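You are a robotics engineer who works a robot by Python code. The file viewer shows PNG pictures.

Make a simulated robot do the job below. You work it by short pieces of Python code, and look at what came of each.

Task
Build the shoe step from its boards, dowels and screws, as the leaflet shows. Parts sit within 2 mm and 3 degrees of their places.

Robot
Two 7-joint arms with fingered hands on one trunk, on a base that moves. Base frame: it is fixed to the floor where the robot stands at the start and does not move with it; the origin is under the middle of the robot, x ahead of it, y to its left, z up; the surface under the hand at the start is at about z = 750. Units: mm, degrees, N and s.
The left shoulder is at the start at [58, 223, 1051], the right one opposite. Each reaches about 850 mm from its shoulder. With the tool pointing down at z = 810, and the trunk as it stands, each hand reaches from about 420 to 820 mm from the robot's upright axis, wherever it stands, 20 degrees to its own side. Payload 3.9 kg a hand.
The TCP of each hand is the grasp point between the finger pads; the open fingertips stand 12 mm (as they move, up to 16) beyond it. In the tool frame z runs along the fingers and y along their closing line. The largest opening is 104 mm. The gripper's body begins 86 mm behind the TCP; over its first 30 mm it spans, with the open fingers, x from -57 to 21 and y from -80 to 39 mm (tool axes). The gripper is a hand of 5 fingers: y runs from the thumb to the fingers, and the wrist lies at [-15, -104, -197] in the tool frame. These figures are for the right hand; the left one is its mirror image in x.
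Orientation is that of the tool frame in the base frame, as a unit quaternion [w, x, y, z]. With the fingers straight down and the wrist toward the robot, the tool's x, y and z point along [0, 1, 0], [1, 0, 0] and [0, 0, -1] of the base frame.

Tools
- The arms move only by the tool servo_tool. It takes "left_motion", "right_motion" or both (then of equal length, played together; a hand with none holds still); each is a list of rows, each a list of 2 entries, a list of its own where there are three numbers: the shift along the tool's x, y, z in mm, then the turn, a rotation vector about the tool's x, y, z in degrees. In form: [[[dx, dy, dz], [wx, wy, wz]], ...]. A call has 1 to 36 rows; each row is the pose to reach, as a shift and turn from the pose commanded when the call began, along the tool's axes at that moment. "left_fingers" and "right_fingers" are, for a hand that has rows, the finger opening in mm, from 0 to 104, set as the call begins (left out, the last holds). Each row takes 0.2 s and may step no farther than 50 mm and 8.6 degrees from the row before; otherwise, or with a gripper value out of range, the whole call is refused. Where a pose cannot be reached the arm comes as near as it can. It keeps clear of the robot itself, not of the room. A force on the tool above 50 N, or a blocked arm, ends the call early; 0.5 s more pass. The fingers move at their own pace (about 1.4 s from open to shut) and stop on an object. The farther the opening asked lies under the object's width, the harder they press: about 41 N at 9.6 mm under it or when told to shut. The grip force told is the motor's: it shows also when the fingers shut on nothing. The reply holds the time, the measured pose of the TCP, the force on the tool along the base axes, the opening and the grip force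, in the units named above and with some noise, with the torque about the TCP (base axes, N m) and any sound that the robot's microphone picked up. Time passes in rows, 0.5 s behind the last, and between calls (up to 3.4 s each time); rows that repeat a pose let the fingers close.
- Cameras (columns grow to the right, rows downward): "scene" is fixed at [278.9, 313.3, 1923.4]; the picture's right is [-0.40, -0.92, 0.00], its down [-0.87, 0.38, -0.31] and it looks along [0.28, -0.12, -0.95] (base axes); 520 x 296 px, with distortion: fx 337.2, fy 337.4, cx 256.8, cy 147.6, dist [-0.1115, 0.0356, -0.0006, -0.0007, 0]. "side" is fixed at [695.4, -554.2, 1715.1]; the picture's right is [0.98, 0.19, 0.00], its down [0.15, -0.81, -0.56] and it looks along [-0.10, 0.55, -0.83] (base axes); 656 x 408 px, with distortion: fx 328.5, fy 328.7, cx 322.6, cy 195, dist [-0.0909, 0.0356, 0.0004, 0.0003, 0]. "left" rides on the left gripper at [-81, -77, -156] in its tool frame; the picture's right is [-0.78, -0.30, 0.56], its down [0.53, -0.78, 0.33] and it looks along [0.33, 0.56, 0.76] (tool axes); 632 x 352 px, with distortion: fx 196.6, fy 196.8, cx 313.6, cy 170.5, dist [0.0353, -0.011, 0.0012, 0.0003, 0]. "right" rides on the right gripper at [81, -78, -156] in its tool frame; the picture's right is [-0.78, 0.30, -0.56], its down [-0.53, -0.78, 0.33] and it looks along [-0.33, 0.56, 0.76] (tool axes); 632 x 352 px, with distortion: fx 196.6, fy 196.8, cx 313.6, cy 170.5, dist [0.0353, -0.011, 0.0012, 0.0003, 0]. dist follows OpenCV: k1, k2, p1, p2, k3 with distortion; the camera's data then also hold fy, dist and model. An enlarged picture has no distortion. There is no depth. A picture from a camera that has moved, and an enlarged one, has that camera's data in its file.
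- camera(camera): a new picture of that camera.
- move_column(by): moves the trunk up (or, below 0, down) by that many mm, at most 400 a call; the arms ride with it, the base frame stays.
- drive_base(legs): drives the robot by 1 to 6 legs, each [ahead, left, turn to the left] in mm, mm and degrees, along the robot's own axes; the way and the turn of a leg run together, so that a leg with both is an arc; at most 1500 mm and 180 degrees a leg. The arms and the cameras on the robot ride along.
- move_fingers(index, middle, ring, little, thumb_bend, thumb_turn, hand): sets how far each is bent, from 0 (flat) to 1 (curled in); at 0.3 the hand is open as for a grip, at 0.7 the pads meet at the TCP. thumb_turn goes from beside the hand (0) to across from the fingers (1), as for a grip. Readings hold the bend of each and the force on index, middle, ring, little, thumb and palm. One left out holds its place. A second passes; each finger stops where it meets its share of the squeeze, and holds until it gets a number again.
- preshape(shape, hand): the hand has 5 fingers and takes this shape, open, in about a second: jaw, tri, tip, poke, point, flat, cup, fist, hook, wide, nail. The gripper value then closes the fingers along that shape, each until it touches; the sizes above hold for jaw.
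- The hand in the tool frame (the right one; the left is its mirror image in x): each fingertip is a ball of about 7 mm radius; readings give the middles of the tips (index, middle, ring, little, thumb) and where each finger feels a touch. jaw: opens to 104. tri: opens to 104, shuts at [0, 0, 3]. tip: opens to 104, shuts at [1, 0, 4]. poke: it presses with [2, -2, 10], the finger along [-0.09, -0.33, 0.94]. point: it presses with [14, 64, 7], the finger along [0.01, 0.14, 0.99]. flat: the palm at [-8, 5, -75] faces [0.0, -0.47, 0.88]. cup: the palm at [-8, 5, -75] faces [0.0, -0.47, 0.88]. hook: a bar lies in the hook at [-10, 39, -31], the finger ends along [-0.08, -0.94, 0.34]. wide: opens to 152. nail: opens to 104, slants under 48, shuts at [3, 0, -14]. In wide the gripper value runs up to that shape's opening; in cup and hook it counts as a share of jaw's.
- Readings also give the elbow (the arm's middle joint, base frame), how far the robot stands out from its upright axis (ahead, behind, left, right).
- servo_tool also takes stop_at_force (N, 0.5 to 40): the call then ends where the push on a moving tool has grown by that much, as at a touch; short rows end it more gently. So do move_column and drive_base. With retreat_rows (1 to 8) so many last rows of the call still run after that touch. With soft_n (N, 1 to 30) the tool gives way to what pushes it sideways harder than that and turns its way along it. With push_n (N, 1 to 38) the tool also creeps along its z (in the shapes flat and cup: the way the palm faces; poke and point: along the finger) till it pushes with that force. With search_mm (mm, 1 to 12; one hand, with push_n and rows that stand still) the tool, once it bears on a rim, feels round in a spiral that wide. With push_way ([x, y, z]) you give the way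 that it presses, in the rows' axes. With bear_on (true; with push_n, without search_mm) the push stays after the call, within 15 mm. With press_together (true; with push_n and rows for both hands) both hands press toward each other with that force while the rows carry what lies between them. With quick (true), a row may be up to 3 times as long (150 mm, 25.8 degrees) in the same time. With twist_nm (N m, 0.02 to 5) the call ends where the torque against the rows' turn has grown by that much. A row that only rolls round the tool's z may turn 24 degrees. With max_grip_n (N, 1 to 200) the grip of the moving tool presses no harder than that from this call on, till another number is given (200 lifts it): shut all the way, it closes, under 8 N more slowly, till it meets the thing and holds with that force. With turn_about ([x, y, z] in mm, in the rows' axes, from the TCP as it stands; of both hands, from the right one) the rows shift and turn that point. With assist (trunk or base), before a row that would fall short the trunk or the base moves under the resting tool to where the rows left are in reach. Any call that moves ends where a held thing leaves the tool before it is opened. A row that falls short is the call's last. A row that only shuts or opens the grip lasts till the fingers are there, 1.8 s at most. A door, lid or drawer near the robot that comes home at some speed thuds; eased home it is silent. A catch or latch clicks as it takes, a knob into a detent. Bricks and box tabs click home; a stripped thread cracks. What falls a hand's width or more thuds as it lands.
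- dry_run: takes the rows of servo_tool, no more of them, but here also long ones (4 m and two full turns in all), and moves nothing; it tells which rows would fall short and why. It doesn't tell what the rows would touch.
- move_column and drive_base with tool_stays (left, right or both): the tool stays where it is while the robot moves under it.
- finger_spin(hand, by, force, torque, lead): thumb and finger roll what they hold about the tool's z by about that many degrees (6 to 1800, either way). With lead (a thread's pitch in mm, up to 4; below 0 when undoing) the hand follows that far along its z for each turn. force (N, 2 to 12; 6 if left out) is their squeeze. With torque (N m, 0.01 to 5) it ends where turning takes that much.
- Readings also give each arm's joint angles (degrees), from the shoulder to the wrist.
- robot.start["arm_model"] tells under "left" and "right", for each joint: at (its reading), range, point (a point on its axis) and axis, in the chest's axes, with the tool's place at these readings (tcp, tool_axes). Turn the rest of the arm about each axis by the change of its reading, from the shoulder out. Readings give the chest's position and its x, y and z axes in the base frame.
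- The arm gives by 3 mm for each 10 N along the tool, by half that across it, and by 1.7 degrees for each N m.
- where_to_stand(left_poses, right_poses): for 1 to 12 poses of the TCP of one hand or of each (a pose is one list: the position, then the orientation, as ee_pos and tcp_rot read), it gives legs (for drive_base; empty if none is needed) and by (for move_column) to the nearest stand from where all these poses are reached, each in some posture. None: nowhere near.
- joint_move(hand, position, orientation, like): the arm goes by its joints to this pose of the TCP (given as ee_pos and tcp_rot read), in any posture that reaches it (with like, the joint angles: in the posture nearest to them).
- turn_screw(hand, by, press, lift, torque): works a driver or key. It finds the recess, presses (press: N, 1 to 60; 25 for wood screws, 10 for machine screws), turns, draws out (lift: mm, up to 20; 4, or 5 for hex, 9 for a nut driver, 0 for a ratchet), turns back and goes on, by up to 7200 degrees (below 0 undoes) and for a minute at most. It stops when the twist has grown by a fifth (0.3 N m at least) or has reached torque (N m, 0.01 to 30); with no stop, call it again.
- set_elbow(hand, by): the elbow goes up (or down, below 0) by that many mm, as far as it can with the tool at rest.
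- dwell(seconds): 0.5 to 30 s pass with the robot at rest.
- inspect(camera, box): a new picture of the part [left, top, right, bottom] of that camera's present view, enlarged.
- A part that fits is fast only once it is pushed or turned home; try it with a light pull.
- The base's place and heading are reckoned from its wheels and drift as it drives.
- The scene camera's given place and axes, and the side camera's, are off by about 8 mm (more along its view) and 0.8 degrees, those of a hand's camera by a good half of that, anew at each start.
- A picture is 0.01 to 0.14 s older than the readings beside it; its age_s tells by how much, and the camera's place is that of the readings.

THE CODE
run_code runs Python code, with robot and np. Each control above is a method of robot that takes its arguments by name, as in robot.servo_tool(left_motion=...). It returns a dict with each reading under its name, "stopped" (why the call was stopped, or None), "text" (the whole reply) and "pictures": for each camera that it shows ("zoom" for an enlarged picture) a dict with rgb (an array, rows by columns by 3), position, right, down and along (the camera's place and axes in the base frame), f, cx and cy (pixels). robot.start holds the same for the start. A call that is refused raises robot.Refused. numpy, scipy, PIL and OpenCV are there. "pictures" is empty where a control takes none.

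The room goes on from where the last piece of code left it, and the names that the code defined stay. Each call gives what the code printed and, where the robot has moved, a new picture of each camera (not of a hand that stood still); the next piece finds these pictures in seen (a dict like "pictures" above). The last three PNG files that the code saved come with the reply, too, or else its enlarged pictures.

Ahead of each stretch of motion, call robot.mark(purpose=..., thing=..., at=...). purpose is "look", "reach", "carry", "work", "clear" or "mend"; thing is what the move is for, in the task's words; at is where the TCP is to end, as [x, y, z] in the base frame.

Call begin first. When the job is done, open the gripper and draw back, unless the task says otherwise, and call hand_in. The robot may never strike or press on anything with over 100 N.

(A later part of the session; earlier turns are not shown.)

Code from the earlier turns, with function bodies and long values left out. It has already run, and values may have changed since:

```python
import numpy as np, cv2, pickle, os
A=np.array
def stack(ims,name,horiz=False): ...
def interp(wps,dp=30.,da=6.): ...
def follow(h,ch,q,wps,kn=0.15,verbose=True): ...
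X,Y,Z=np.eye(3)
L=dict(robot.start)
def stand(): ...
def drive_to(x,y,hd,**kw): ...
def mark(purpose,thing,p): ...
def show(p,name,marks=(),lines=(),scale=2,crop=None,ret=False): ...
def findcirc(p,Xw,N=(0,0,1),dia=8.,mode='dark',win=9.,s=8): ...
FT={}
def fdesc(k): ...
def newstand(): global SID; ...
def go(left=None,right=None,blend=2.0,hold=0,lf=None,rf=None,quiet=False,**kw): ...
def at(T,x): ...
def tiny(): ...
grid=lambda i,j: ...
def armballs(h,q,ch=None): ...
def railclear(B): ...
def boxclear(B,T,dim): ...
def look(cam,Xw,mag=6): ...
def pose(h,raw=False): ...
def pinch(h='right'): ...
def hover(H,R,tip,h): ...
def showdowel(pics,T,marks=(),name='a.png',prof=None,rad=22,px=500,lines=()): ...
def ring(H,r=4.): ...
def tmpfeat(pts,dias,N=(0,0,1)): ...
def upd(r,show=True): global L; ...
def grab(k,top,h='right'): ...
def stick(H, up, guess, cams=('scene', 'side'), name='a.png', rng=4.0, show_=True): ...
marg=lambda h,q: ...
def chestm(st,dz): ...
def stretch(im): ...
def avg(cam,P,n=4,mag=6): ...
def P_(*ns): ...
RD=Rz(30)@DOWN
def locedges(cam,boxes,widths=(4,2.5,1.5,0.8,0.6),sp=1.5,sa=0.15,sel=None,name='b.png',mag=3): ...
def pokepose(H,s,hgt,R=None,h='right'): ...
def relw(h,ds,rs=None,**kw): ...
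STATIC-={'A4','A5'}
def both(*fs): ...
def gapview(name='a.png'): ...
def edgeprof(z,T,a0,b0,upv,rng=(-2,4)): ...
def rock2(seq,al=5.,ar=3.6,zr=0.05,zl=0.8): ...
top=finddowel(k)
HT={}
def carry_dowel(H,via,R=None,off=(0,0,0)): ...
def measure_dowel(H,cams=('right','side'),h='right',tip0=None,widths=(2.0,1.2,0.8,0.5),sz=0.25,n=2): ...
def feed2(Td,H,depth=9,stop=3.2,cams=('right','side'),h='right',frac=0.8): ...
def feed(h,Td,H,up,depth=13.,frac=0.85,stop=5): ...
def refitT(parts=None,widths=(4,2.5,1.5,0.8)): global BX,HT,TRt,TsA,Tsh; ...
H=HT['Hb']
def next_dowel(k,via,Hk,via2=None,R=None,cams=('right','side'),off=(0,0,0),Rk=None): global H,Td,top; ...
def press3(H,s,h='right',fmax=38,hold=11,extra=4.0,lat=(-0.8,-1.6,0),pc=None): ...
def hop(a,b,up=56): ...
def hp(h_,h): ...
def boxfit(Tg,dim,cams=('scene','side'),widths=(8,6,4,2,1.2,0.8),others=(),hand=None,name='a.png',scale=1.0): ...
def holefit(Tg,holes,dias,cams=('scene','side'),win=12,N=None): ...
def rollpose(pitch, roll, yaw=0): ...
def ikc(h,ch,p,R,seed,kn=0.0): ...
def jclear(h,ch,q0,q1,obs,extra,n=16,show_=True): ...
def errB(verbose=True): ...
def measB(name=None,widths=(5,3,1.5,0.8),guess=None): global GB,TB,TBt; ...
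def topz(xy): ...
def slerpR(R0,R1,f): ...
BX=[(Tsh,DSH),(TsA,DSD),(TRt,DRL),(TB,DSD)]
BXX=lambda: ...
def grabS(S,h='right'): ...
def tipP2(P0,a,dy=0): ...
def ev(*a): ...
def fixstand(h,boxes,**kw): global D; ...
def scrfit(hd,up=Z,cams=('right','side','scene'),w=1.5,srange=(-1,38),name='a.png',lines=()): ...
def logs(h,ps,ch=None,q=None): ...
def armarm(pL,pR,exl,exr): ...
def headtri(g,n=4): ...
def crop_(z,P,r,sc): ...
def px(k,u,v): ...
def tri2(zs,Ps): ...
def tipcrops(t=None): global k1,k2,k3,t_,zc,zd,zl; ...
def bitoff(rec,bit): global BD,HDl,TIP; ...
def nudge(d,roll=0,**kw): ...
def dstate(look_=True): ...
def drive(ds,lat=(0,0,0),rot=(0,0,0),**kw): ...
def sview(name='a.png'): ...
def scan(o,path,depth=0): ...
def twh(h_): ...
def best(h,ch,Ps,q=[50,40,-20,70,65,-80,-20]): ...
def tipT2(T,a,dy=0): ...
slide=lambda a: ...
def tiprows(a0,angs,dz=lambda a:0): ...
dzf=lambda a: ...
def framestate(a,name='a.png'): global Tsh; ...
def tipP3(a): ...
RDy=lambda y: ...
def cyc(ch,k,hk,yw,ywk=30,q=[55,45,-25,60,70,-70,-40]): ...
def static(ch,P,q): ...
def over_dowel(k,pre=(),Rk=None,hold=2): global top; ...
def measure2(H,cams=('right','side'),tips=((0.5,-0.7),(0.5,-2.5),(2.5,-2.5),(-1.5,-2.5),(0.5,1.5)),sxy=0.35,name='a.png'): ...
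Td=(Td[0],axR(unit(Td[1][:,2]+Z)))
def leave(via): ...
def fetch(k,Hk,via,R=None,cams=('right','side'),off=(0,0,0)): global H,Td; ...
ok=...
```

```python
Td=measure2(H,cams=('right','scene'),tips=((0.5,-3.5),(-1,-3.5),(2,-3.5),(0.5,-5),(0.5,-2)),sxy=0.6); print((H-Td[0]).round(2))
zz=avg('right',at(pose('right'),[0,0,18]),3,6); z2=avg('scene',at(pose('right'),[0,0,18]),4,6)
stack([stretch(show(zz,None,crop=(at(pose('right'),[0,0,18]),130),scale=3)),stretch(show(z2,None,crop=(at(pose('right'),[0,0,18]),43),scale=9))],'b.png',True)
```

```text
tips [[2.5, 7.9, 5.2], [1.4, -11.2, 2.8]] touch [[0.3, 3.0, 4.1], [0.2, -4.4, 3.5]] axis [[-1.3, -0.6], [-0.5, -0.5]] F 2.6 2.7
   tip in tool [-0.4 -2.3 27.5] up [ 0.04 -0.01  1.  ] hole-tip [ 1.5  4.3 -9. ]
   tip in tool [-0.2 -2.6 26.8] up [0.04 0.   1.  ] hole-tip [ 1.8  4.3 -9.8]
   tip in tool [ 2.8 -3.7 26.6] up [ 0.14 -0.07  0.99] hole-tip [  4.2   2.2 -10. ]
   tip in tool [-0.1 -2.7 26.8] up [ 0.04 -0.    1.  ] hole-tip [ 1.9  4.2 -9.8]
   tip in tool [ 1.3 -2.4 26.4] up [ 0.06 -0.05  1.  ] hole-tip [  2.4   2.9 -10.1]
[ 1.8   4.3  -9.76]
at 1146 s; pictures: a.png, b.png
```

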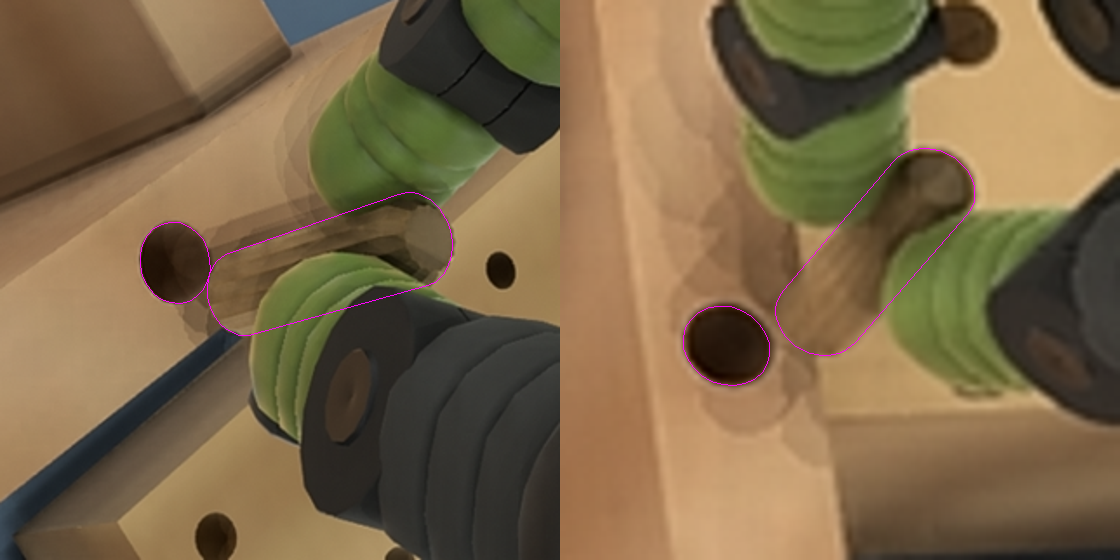

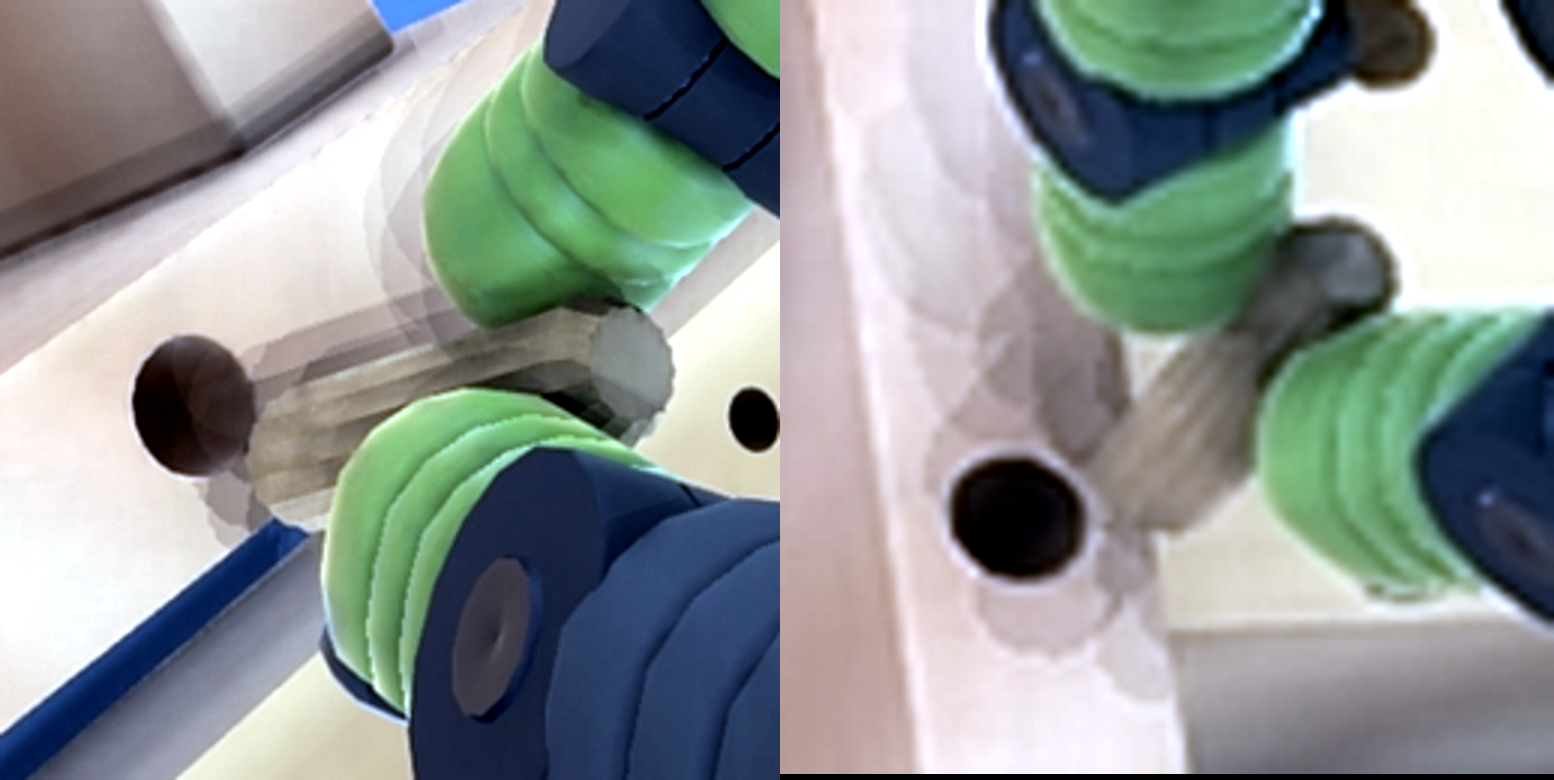

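```python
e=feed2(Td,H,cams=('right','scene'),stop=3.0)
```

```text
t=1148.0 stopped=stopped in row 8 (right hand): the force on the tool changed by as much as was asked; the commanded pose now lies on the row's line, as far along as the tool got | right joints allow a turn about the tool's z of: [170.0, -180.0] | stops so far: 1, the hardest at 52 N | stopped in row 8 (right hand): the force on the tool changed by as much as was asked; the commanded pose now lies on the row's line, as far along as the tool got
  R [516.3 -18.5 993.1] z [ 0.03  0.   -1.  ] y [0.87 0.5  0.02] F [-0.9  1.9 -0.1] M [-0.    0.01  0.  ] gap 2.7 grip 5.3 q [ 89  60 -59 113  80 -78  22]
asm [ 411.59   20.11 1135.9 ] sd [0.07 0.07 0.05 0.02 0.01 0.01] [('right', 121, 96), ('right', 82, 77), ('right', 0, 0), ('right', 52, 52), ('right', 245, 161), ('right', 0, 0), ('right', 108, 108), ('right', 46, 44), ('right', 0, 0)]
  dv [ 0.83  0.81 -1.31 -0.03 -0.11 -0.23]
tip by pose [-1.1  0.7 -7. ]
  tips [[1.0, 6.8, 4.1], [1.3, -10.4, 2.6]] touch [[-0.3, 3.0, 3.4], [0.2, -5.0, 3.2]] axis [[-1.6, -0.8], [-0.6, -1.1]] F 5.4 5.3
at 1148 s; pictures: scene, right, side, a.png
```

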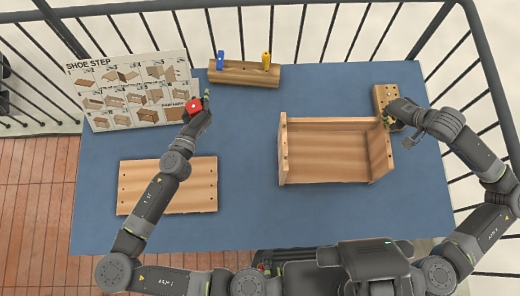

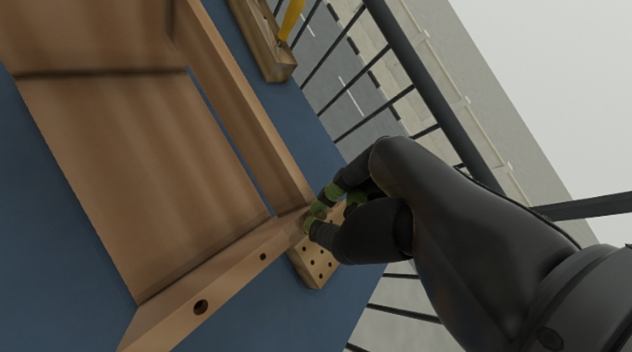

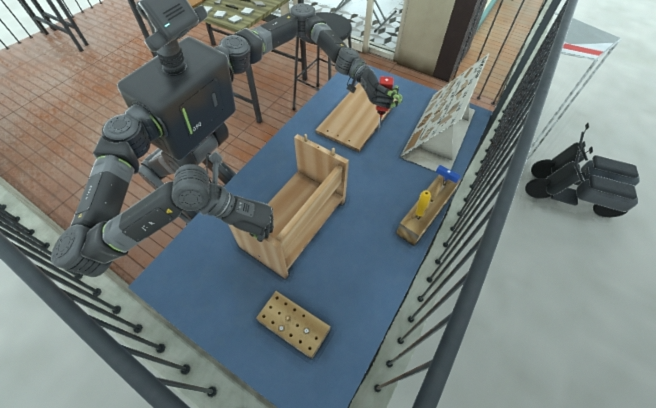

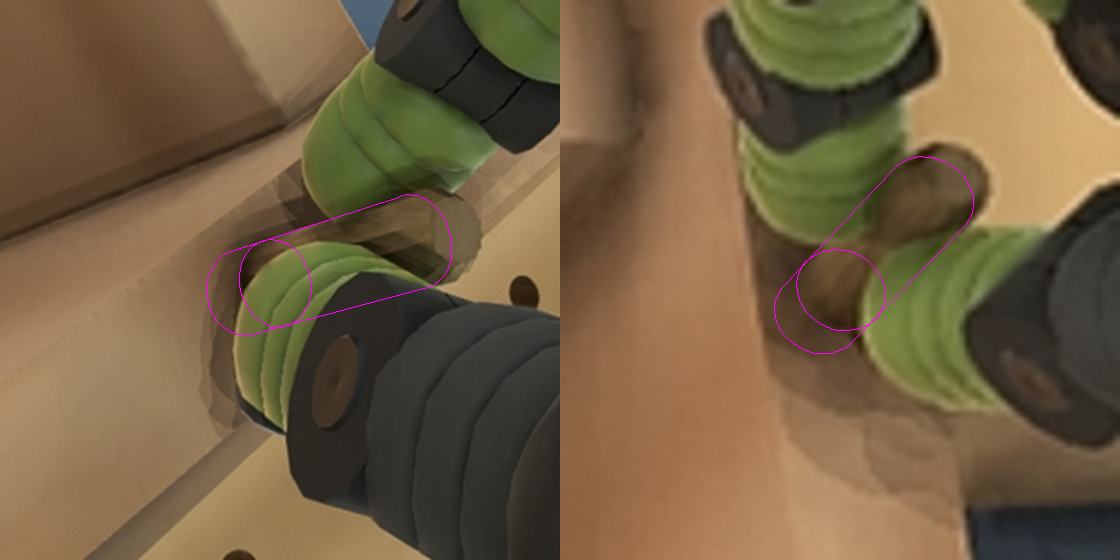

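```python
p0=pose('right',True)[0]; r=relw('right',[(0,-0.4,-1.5),(0,-0.6,-3),(0,-0.6,-4.5),(0,-0.6,-6)],stop_at_force=4.5); print((pose('right',True)[0]-p0).round(1)); pinch('right')
locedges('right',BX,name=None); s=stick(H,Z,25,cams=('right','scene'))
```

```text
t=1149.5 stopped=stopped in row 4 (right hand): the force on the tool changed by as much as was asked; the commanded pose now lies on the row's line, as far along as the tool got | right joints allow a turn about the tool's z of: [170.0, -180.0] | stops so far: 1, the hardest at 52 N | stopped in row 4 (right hand): the force on the tool changed by as much as was asked; the commanded pose now lies on the row's line, as far along as the tool got
  R [516.2 -18.4 992.7] z [ 0.03  0.   -1.  ] y [0.86 0.5  0.03] F [-1.5  3.   1.2] M [0. 0. 0.] gap 3.0 grip 5.7 q [ 88  60 -59 113  80 -78  22]
[-0.   0.  -0.4]
  tips [[1.0, 6.8, 4.1], [1.3, -10.4, 2.6]] touch [[0.6, 2.5, 3.7], [0.1, -5.0, 3.4]] axis [[0.2, -1.5], [-0.8, -1.1]] F 6.1 6.0
asm [ 410.9    19.51 1136.66] sd [0.07 0.06 0.05 0.02 0.01 0.01] [('right', 120, 111), ('right', 85, 85), ('right', 0, 0), ('right', 51, 51), ('right', 242, 214), ('right', 0, 0), ('right', 106, 100), ('right', 46, 44), ('right', 0, 0)]
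  dv [ 0.28  0.91 -0.11 -0.05 -0.06 -0.2 ]
  sticks out 26.0 [26.1, 25.5]
at 1150 s; pictures: scene, side, a.png
```

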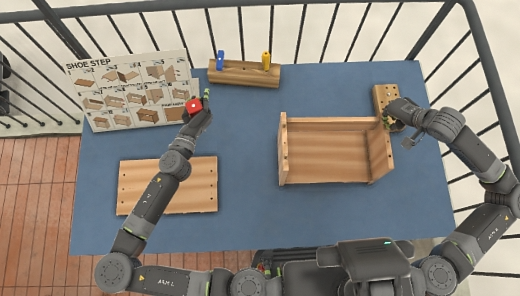

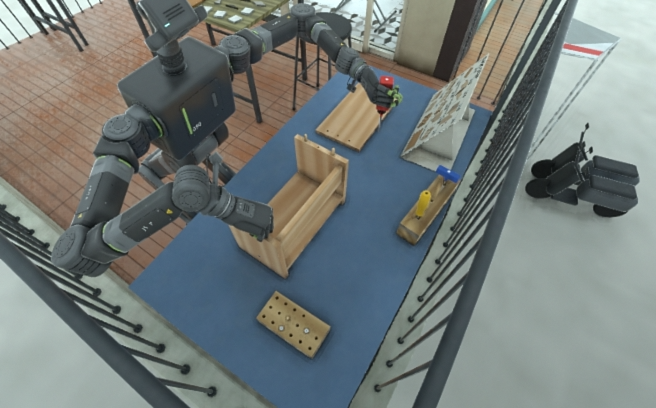

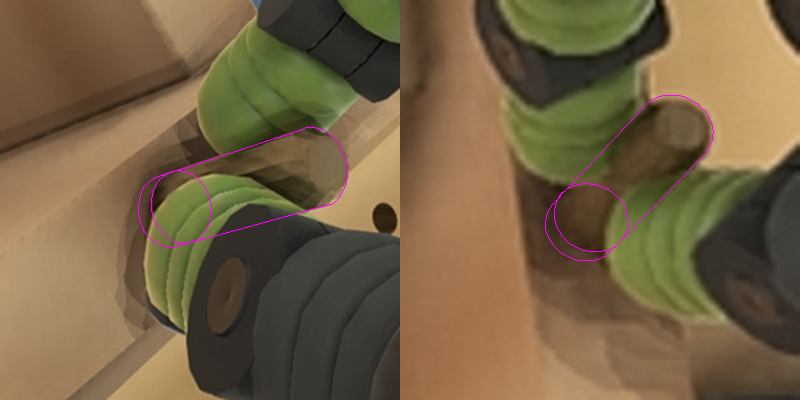

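```python
g_=grid(2,1); ws=leave([(570,-75,1035),(635,-120,985)])+[(g_+[-8,14,80],RD),(g_+[0,0,3],RD)]
pts=interp([pose('right')]+[w[:2] for w in ws],20,6); lg=logs('right',pts); c_=min(min(boxclear(armballs('right',q_),*b) for b in BX) for q_ in lg[6:]); print('arm clear',round(c_))
if c_>15:
    ok=over_dowel((2,1),leave([(570,-75,1035),(635,-120,985)]))
    if ok: ok=grab((2,1),top); print(ok,L['right_finger_gap'],L['right_grasp_force'])
    if ok:
        p,R0=pose('right',True); mark('carry','dowel',HT['Bf']+[0,0,36])
        r=go(right=[(p+[0,0,24],R0,7),(p+[0,0,46],R0,16),(A([630,-120,1060.]),RD)]); pinch('right')
```

```text
arm clear 34
  err 0.0 marg 31 {'sh': 124, 'A': 280, 'rl': 27, 'B': 1} rail 38 end [ 77  52 -66  72  85 -57 -15]
t=1154.5 stopped=None | right joints allow a turn about the tool's z of: [150.0, -50.0] | stops so far: 1, the hardest at 52 N
  R [ 650.6 -131.2  830.1] z [ 0.01  0.01 -1.  ] y [0.87 0.49 0.01] F [ 0.  -0.1 -0.8] M [-0.02  0.02  0.02] gap 18.1 grip 0.1 q [ 73  51 -60  73  82 -59 -15]
no features
  dowel (2, 1) top off [-0.27  0.72 -0.  ] up [-0.1   0.03  0.99]
at 1155 s; pictures: scene, right, side, c.png
```

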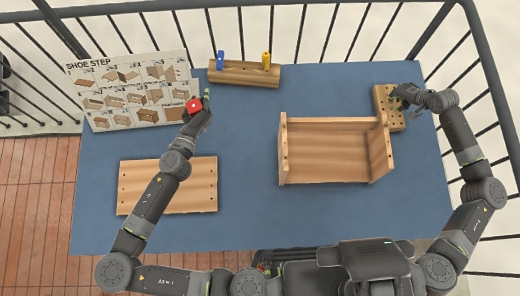

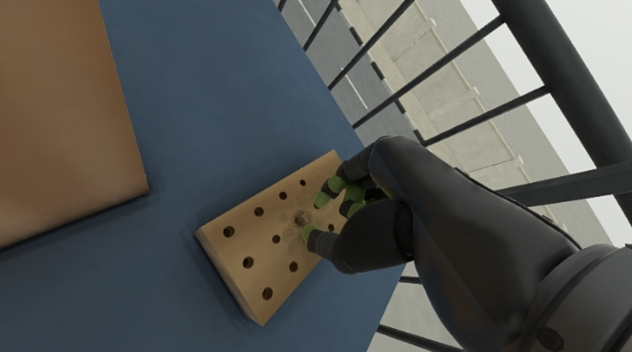

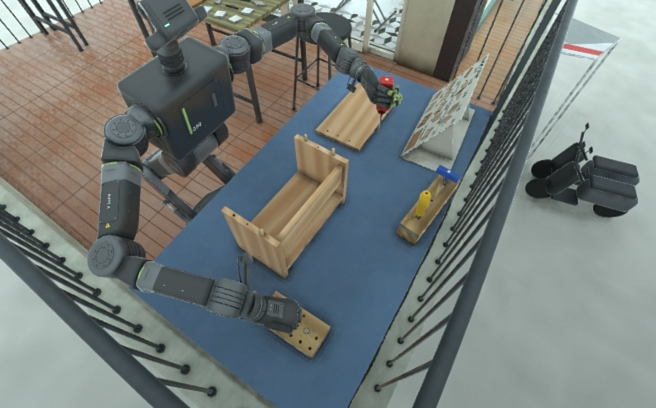

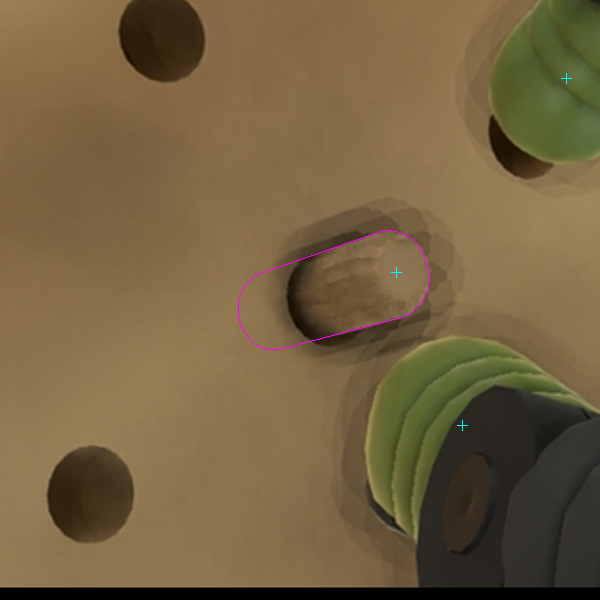

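```python
P_('fdesc','tmpfeat'); print([k for k in FT if k[0]=='B'],[ (k,fdesc(k)) for k in FT if k[0]=='B'][:3])
for i,j in ((0,0),(0,1),(0,2),(1,0),(1,1),(1,2),(2,0),(3,0),(3,1),(4,0),(5,0)):
    g_=grid(i,j)*[1,1,0]+[0,0,796.33]; z=look('right',g_,4)
    f=findcirc(z,g_,dia=8.6,win=8) if z is not None else None
    print((i,j),None if f is None else ((f[1]-g_).round(2),round(f[2],2),round(f[3],2)))
tiny()
```

```text
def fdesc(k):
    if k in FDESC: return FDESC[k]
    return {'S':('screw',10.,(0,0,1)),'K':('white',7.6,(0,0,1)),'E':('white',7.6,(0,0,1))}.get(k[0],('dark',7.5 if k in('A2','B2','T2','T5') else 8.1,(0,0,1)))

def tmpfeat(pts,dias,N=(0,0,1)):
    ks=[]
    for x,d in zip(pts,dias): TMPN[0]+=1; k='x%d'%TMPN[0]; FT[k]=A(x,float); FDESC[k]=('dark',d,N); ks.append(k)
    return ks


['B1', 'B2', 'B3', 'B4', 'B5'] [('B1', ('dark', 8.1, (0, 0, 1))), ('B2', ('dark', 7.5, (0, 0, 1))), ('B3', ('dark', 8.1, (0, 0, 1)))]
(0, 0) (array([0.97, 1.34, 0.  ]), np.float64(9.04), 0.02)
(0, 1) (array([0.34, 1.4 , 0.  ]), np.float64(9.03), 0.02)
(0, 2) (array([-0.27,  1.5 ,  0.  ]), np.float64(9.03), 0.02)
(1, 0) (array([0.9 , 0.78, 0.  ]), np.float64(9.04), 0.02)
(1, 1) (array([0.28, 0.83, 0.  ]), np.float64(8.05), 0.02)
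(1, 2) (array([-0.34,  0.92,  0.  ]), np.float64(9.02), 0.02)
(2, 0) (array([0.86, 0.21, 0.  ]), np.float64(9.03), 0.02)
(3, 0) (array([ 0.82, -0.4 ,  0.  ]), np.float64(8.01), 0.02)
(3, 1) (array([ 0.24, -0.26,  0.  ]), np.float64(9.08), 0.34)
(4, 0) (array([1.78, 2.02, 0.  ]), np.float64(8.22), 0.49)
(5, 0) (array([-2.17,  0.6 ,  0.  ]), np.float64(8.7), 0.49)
at 1155 s; pictures: none, as the robot has not moved
```

```python
pts=[];ds=[]
for i,j in ((0,0),(0,1),(0,2),(1,0),(1,1),(1,2),(2,0),(3,0)):
    g_=grid(i,j)*[1,1,0]+[0,0,796.33]; f=findcirc(look('right',g_,4),g_,dia=8.6,win=8); pts.append(f[1]); ds.append(round(f[2]))
KB=tmpfeat(pts,ds); ST0=set(STATIC); STATIC=set(KB)
ok=grab((2,1),top); print(ok,L['right_finger_gap'],L['right_grasp_force']); STATIC=ST0
if ok:
    p,R0=pose('right',True); mark('carry','dowel',HT['Bf']+[0,0,36])
    r=go(right=[(p+[0,0,24],R0,7),(p+[0,0,46],R0,16),(A([635,-125,1060.]),RD)]); pinch('right')
tiny()
```

```text
aim error [-0.14 -0.27  0.77] F [-0.2 -0.5  0.8]
  tips [[1.2, 8.0, 5.0], [0.7, -11.8, 3.1]] touch [[1.4, 3.2, 4.6], [-0.1, -4.6, 3.2]] axis [[1.6, -0.8], [-0.5, -0.6]] F 6.4 5.9
True 1.6 6.1
t=1160.1 stopped=None | right joints allow a turn about the tool's z of: [140.0, -50.0] | stops so far: 1, the hardest at 52 N
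  R [ 634.5 -124.1 1059.9] z [-0. -0. -1.] y [ 0.87  0.5  -0.01] F [-0.6 -0.6 -0.3] M [-0.02 -0.03  0.01] gap 1.7 grip 5.8 q [ 99  47 -57  69  84 -86 -10]
  tips [[1.0, 7.1, 5.0], [0.7, -11.8, 3.1]] touch [[-0.2, 2.8, 4.1], [0.2, -5.0, 2.4]] axis [[-1.3, -1.1], [-0.1, -1.0]] F 6.0 6.0
at 1160 s; pictures: scene, right, side
```

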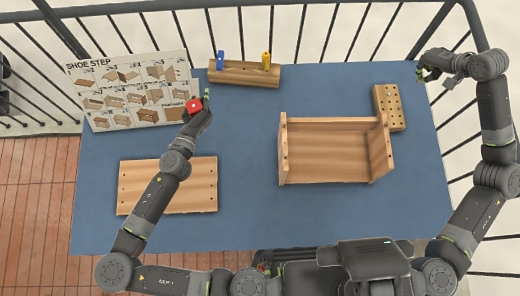

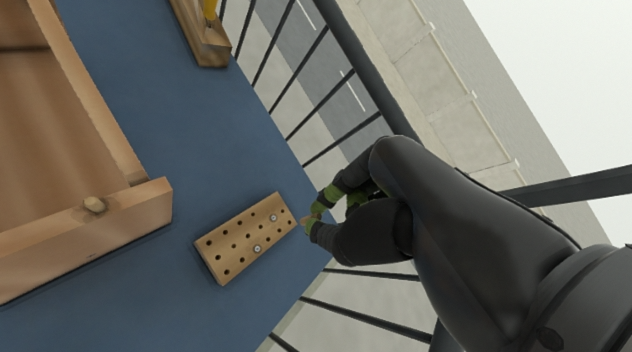

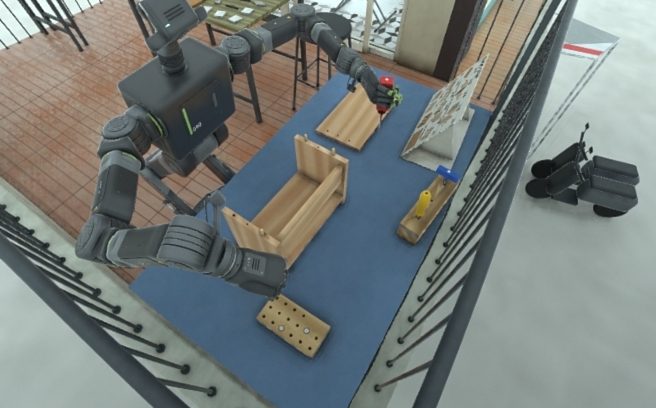

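```python
q0=A(L['right_joint angles'],float); dzn=-r['trunk travel left (down, up)'][0]-191; print(dzn)
for st in ((-60,260,0),(-85,280,0),(-110,280,0),(-90,320,0)):
    ch=chestm(st,dzn); sh=A([st[0]-stand()[0],st[1]-stand()[1],0]); P=(pose('right')[0]+sh,RD)
    seq=[[P,(HT['Bf']+[0,0,45],RD),(HT['Bf']+[0,0,20],RD)]]+[[pokepose(HT[k],25,25),pokepose(HT[k],10,0)] for k in ('Bf','Bb','Ab','Af')]
    q=q0; prev=P; out=[]
    for s_ in seq:
        pts=interp([prev]+s_,25,8); w,lg=follow('right',ch,q,[prev]+pts,0.03,verbose=False); q=lg[-1]; prev=s_[-1]
        out.append((round(w),round(min(marg('right',x) for x in lg)),round(min(railclear(armballs('right',x,ch)) for x in lg))))
    print(st,out)
```

```text
13.0
(-60, 260, 0) [(0, 28, 65), (0, 23, 43), (0, 23, 43), (0, 39, 64), (0, 25, 225)]
(-85, 280, 0) [(0, 28, 86), (0, 30, 63), (0, 30, 62), (0, 45, 91), (0, 28, 229)]
(-110, 280, 0) [(0, 28, 95), (0, 35, 66), (0, 35, 66), (0, 45, 103), (0, 34, 234)]
(-90, 320, 0) [(0, 28, 118), (0, 36, 99), (0, 36, 99), (0, 47, 127), (0, 27, 235)]
at 1160 s; pictures: none, as the robot has not moved
```

```python
r=drive_to(-90,300,0); newstand(); refitT(); fixstand('right',BX)
H=HT['Bf']; hv=hover(H,RD,A([0,-1.5,28.]),8); mark('carry','dowel',hv)
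r=go(right=[(hv+[12,0,32],RD),(hv+[0,0,10],RD,16),(hv,RD,9)],hold=2)
locedges('right',BX,name=None); Td=measure2(H,cams=('right','scene'),sxy=0.5); print((H-Td[0]).round(2))
```

```text
t=1161.8 stopped=None | stops so far: 1, the hardest at 52 N
  L [ 499.   676.8 1033.2] z [ 0.95  0.32 -0.03] y [ 0.31 -0.94 -0.12] F [-0.3  0.6 -3.3] M [ 0.05 -0.18 -0.02] gap 0.3 grip 67.7 q [ 83  84 -78 114  17 -13 -23]
  R [ 521.8  -22.  1060.2] z [-0. -0. -1.] y [ 0.86  0.5  -0.  ] F [-0.1  0.3  0.6] M [ 0.01  0.03 -0.04] gap 1.7 grip 6.1 q [ 99  47 -57  69  84 -86 -10]
stand [-89.23 302.29   0.08]
asm [476.64 139.44 798.12] sd [0.01 0.01 0.03 0.01 0.01 0.  ] [('scene', 973, 817), ('side', 925, 731)]
  T moved [ 0.02 -0.04 -0.04] [0.04 0.01 0.  ]
asm [ 418.74   17.09 1207.93] sd [0.07 0.07 0.06 0.01 0.01 0.01] [('right', 200, 166), ('right', 26, 26), ('right', 0, 0), ('right', 77, 63), ('right', 206, 139), ('right', 0, 0), ('right', 134, 133), ('right', 40, 40), ('right', 0, 0)]
  dv [ 1.64  0.84  1.85  0.1  -0.04 -0.24]
  offset [ 2.1  -1.31 -0.71]
asm [ 422.93   14.47 1207.93] sd [0.07 0.07 0.06 0.01 0.01 0.01] [('right', 200, 170), ('right', 28, 28), ('right', 0, 0), ('right', 77, 63), ('right', 206, 144), ('right', 0, 0), ('right', 134, 134), ('right', 40, 40), ('right', 0, 0)]
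  dv [-0.4   0.59  0.49  0.1  -0.04 -0.24]
  left over [-0.01 -0.02 -0.73]
t=1163.8 stopped=None | right joints allow a turn about the tool's z of: [180.0, -120.0] | stops so far: 1, the hardest at 52 N
  R [ 417.2  -17.  1009.9] z [ 0.  0. -1.] y [0.87 0.49 0.  ] F [0.3 0.4 0.1] M [0.   0.   0.04] gap 0.5 grip 6.0 q [ 86  66 -53 102  89 -80   4]
asm [ 317.12   20.58 1156.19] sd [0.07 0.07 0.04 0.01 0.01 0.01] [('right', 160, 149), ('right', 236, 190), ('right', 0, 0), ('right', 132, 132), ('right', 251, 207), ('right', 0, 0), ('right', 0, 0), ('right', 175, 153), ('right', 0, 0)]
  dv [-0.53  0.42 -1.23  0.13 -0.1  -0.26]
  tips [[1.0, 7.1, 5.0], [1.4, -11.0, 2.6]] touch [[1.8, 3.5, 4.9], [1.4, -4.8, 2.7]] axis [[2.7, -0.4], [1.4, -0.8]] F 6.0 5.9
   tip in tool [ 0.4 -2.4 25.9] up [-0.    0.07  1.  ] hole-tip [  1.5  -0.5 -10.6]
   tip in tool [-0.6 -2.4 27.9] up [0.01 0.06 1.  ] hole-tip [ 1.   0.4 -8.5]
   tip in tool [ 0.9 -2.5 26. ] up [0.01 0.04 1.  ] hole-tip [  1.7  -0.9 -10.4]
   tip in tool [-0.7 -2.4 28. ] up [-0.    0.06  1.  ] hole-tip [ 0.9  0.4 -8.4]
   tip in tool [ 0.6  0.9 28. ] up [-0.03 -0.02  1.  ] hole-tip [-1.3 -2.4 -8.5]
[  1.46  -0.55 -10.56]
at 1164 s; pictures: scene, right, left, side, a.png
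```

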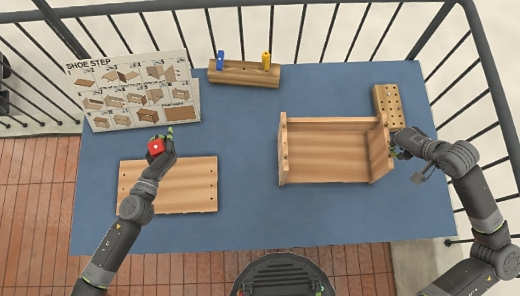

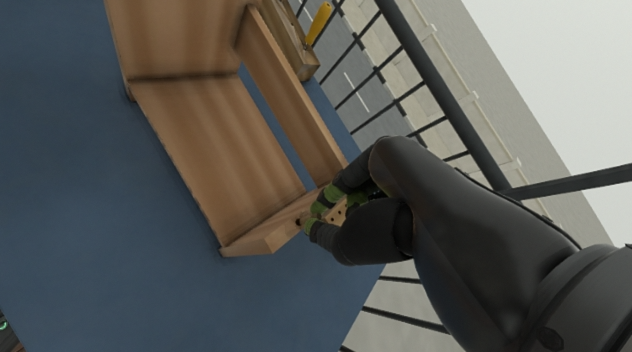

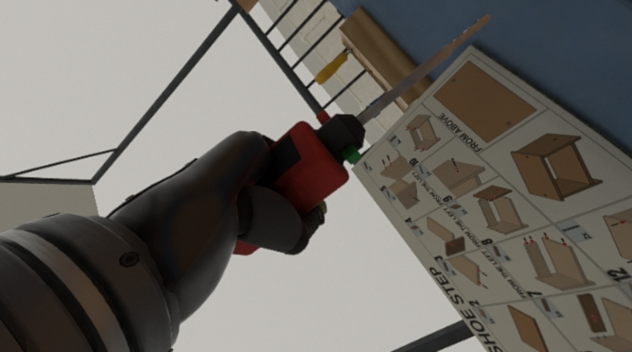

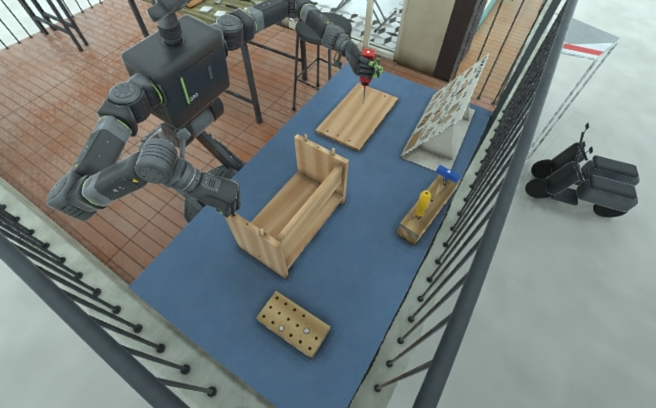

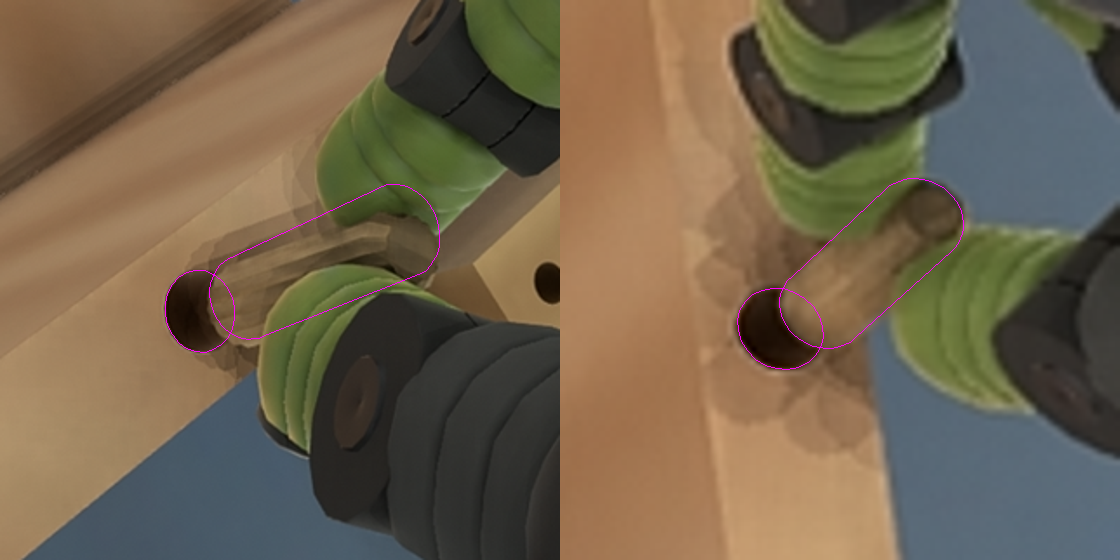

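```python
Td=(H-A([1.2,0.0,-9.4]),np.eye(3)); e=feed2(Td,H,cams=('right','scene'),stop=3.6)
```

```text
t=1165.7 stopped=stopped in row 7 (right hand): the force on the tool changed by as much as was asked; the commanded pose now lies on the row's line, as far along as the tool got | right joints allow a turn about the tool's z of: [180.0, -130.0] | stops so far: 1, the hardest at 52 N | stopped in row 7 (right hand): the force on the tool changed by as much as was asked; the commanded pose now lies on the row's line, as far along as the tool got
  R [419.8 -16.9 998.8] z [-0.  0. -1.] y [0.87 0.5  0.  ] F [-1.4  0.4 -0.7] M [ 0.03  0.01 -0.01] gap 1.0 grip 6.0 q [ 85  67 -53 102  88 -79   4]
asm [ 320.51   20.87 1145.7 ] sd [0.08 0.08 0.05 0.01 0.01 0.01] [('right', 155, 136), ('right', 241, 232), ('right', 0, 0), ('right', 125, 125), ('right', 239, 203), ('right', 0, 0), ('right', 0, 0), ('right', 175, 152), ('right', 0, 0)]
  dv [-0.97  0.99 -1.26  0.1  -0.16 -0.18]
tip by pose [ 0.6 -0.1 -2.3]
  tips [[1.2, 6.6, 4.0], [0.9, -12.1, 3.7]] touch [[0.1, 2.1, 4.5], [1.0, -6.1, 2.5]] axis [[-0.8, -1.8], [1.1, -2.1]] F 5.6 6.9
at 1166 s; pictures: scene, right, side, a.png
```

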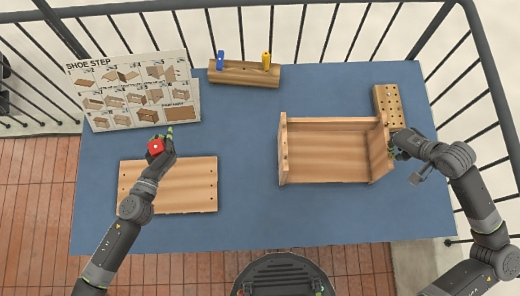

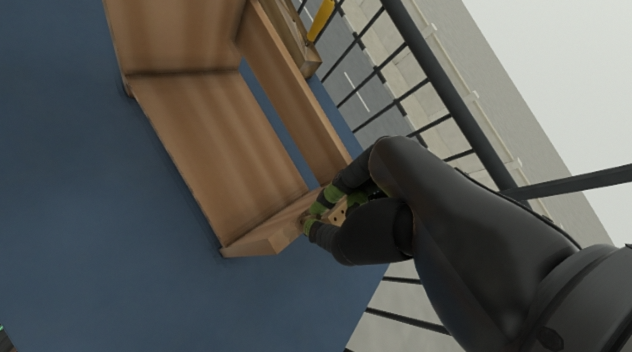

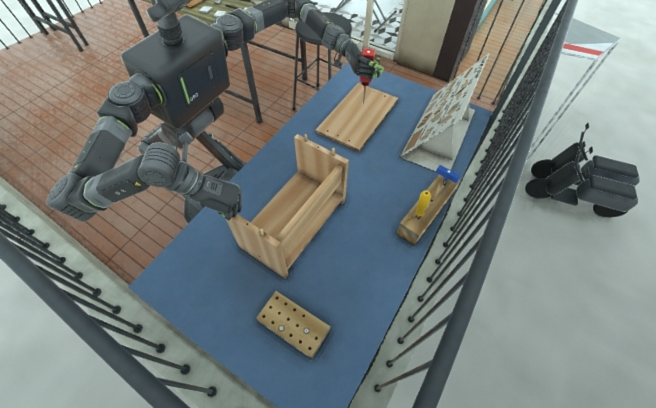

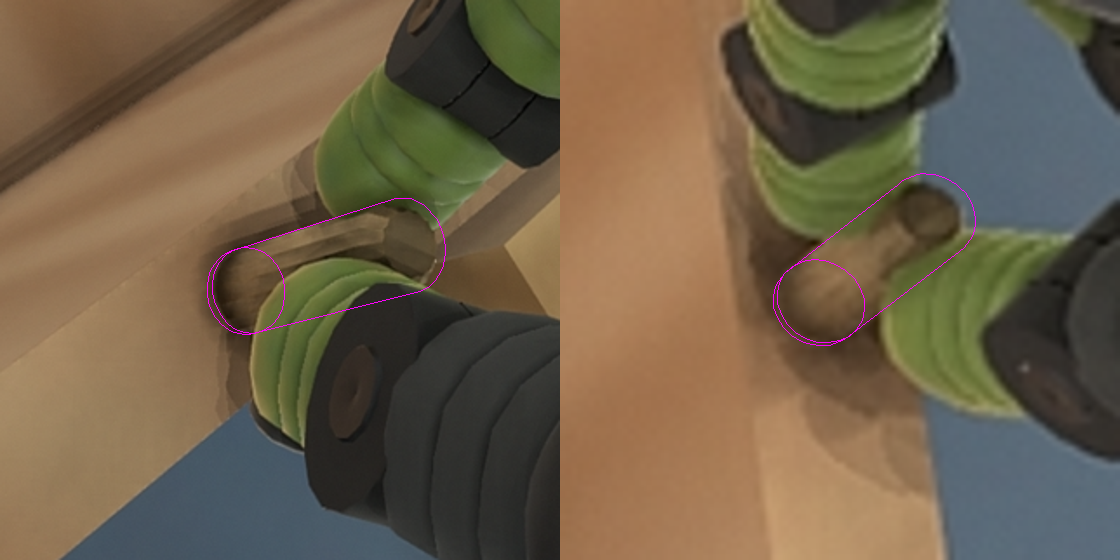

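```python
s=stick(H,Z,26,cams=('right','scene'),show_=False)
if s<27:
    p,R0=pose('right',True); mark('clear','dowel',p+[0,0,40])
    Pp=pokepose(H,26,20); r=go(right=[(p+[-0.5,0,1],R0,0.5),(p+[-0.5,0,24],R0,12),Pp+(20,6)],rf=18)
    r=upd(robot.preshape(shape='poke',hand='right'),False); print(L['right_fingertips'])
    refitT(); locedges('right',BX,name=None); print((at(pose('right'),L['right_fingertips'][0])-HT['Bf']).round(1))
    SS={k:stick(HT[k],Z,25.5,show_=False) for k in ('Af','Ab','Bb')}; SS['Bf']=stick(HT['Bf'],Z,25.5,cams=('right','scene'))
```

```text
sticks out 25.0 [26.3, 24.9]
t=1170.0 stopped=None | right joints allow a turn about the tool's z of: [170.0, -160.0] | stops so far: 1, the hardest at 52 N
  R [ 416.6  -19.9 1027.4] z [ 0.27  0.18 -0.94] y [0.78 0.54 0.33] F [-0.4  0.3 -0.2] M [ 0.03 -0.01  0.02] gap 14.5 grip 0.1 q [ 75  79 -46 108  99 -56  -7]
[[2.8, 2.6, 3.4], [-8.5, -4.1, -42.1], [-24.7, -7.2, -51.9], [-37.3, -8.4, -55.4], [10.4, 1.7, -39.3]]
asm [476.64 139.45 798.12] sd [0.01 0.01 0.02 0.01 0.01 0.  ] [('scene', 973, 817), ('side', 969, 789)]
  T moved [0.   0.01 0.01] [ 0.   -0.01  0.  ]
asm [ 277.48  -14.36 1141.04] sd [0.06 0.04 0.05 0.01 0.01 0.01] [('right', 184, 176), ('right', 153, 132), ('right', 0, 0), ('right', 179, 172), ('right', 380, 312), ('right', 0, 0), ('right', 133, 131), ('right', 104, 104), ('right', 0, 0)]
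  dv [ 0.97  0.15 -2.74  0.16 -0.17 -0.1 ]
[ 0.9  2.  53.1]
  sticks out 25.5 [21.8, 25.5]
  sticks out 25.8 [24.5, 25.9]
  sticks out 24.9 [25.3, 24.5]
  sticks out 25.6 [25.7, 25.2]
at 1172 s; pictures: scene, right, side, a.png
```

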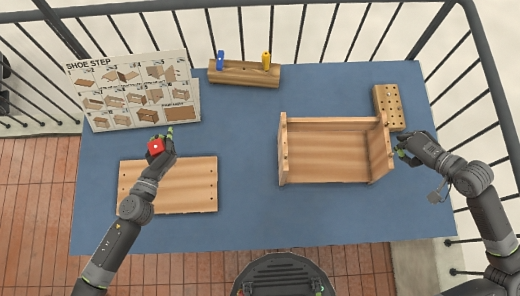

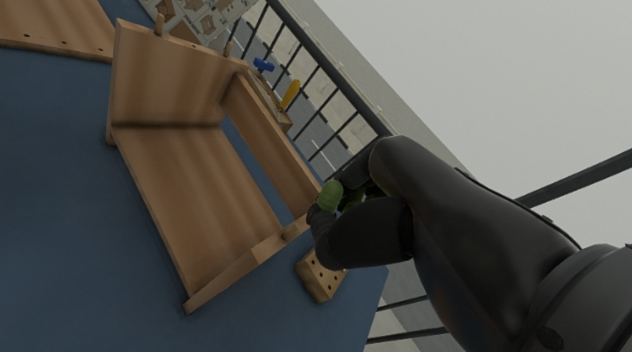

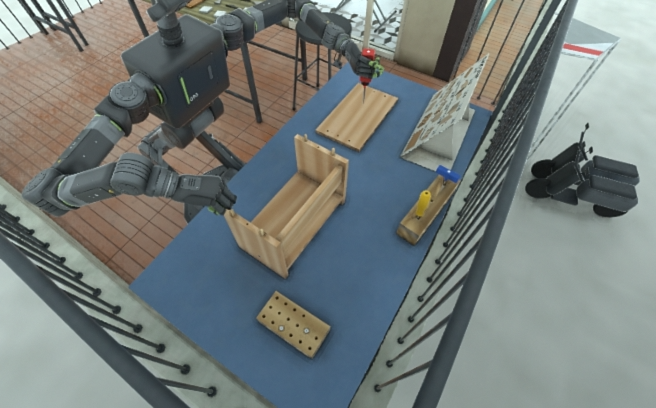

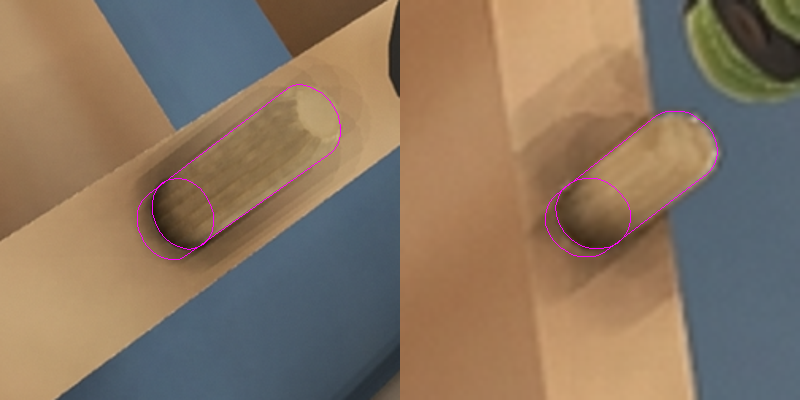

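```python
r=press3(HT['Bf'],SS['Bf']); print(L['right_fingertips'][0]); refitT()
locedges('right',BX,name=None); print((at(pose('right'),L['right_fingertips'][0])-HT['Bf']).round(1))
zs=[look(c,HT['Bf']+[0,0,10],6) for c in ('right','scene')]; showdowel(zs,(HT['Bf']-[0,0,20],np.eye(3)),lines=[ring(HT['Bf'])],rad=26,px=500)
```

```text
offset [  1.6   0.9 -19. ]
   None F [ 0.4  0.3 35.8] tip over face [ 1.5  0.2 19. ]
   None F [-0.9  0.3 42.8] tip over face [ 0.8 -1.1 15.7]
[1.1, 1.0, 3.4]
asm [476.63 139.6  798.27] sd [0.01 0.01 0.02 0.01 0.01 0.  ] [('scene', 975, 760), ('side', 941, 651)]
  T moved [-0.01  0.15  0.15] [-0.1  -0.04  0.04]
asm [ 271.65  -17.94 1100.49] sd [0.08 0.03 0.06 0.01 0.02 0.01] [('right', 182, 172), ('right', 195, 161), ('right', 0, 0), ('right', 166, 163), ('right', 333, 302), ('right', 0, 0), ('right', 110, 109), ('right', 99, 94), ('right', 0, 0)]
  dv [-0.34 -0.62 -0.16  0.11 -0.14 -0.15]
[ 2.5  0.1 13.5]
at 1177 s; pictures: scene, right, left, side, a.png
```

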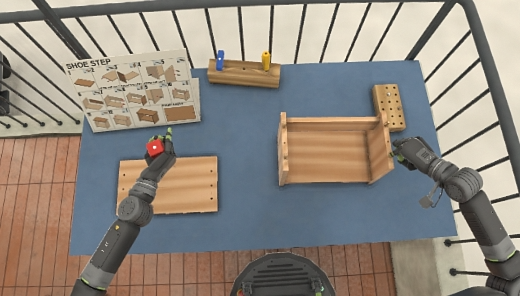

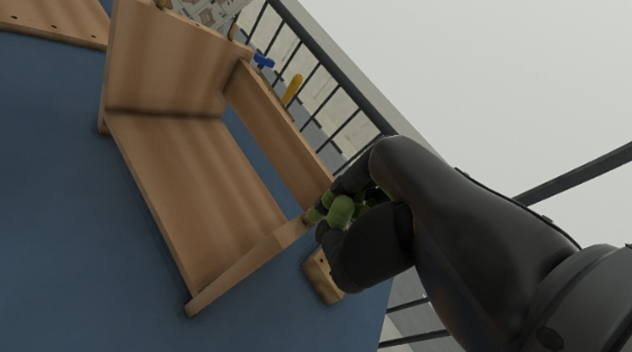

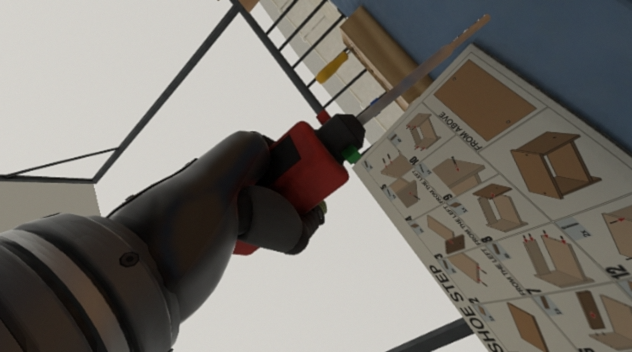

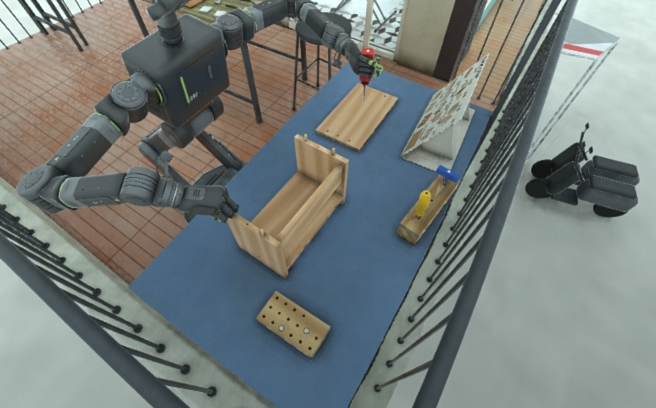

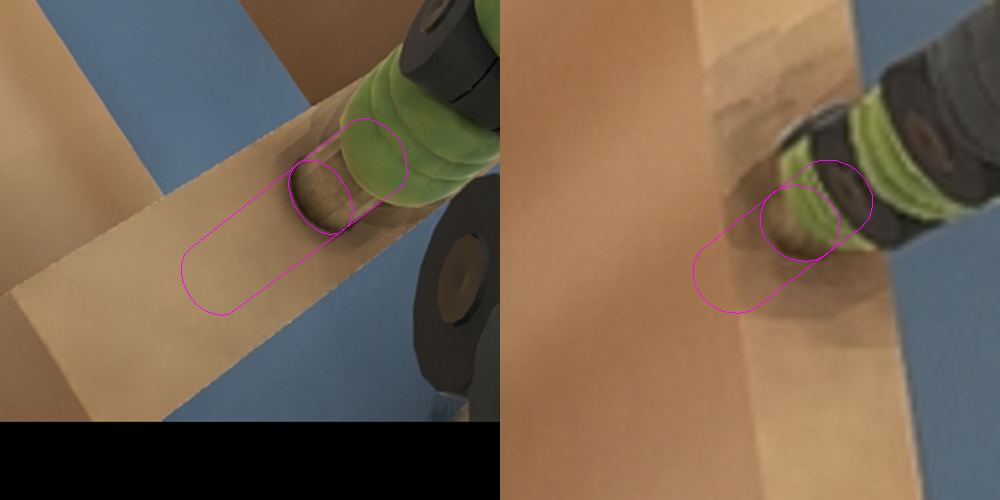

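```python
hop('Bf','Bb'); print('Bf',stick(HT['Bf'],Z,11,cams=('right','scene'),name='b.png'))
r=press3(HT['Bb'],SS['Bb'])
```

```text
asm [476.62 139.62 798.29] sd [0.01 0.01 0.03 0.01 0.01 0.  ] [('scene', 975, 770), ('side', 866, 609)]
  T moved [-0.01  0.02  0.02] [ 0.    0.02 -0.  ]
asm [ 381.15  -18.94 1127.02] sd [0.07 0.04 0.04 0.01 0.01 0.01] [('right', 170, 153), ('right', 25, 25), ('right', 0, 0), ('right', 129, 129), ('right', 210, 198), ('right', 0, 0), ('right', 69, 69), ('right', 72, 71), ('right', 0, 0)]
  dv [ 0.42 -1.66 -1.62  0.11 -0.26 -0.21]
  fingertip [ 4.7  2.6 38. ]
  sticks out 10.6 [10.9, 9.7]
Bf 10.599999999999987
  offset [-3.7 -1.9 -4.6]
   None F [-0.3 -0.1 35.4] tip over face [-0.6  1.1 16.4]
   None F [ 0.2  0.4 41.9] tip over face [-1.5 -0.2 13.8]
at 1184 s; pictures: scene, right, side, b.png
```

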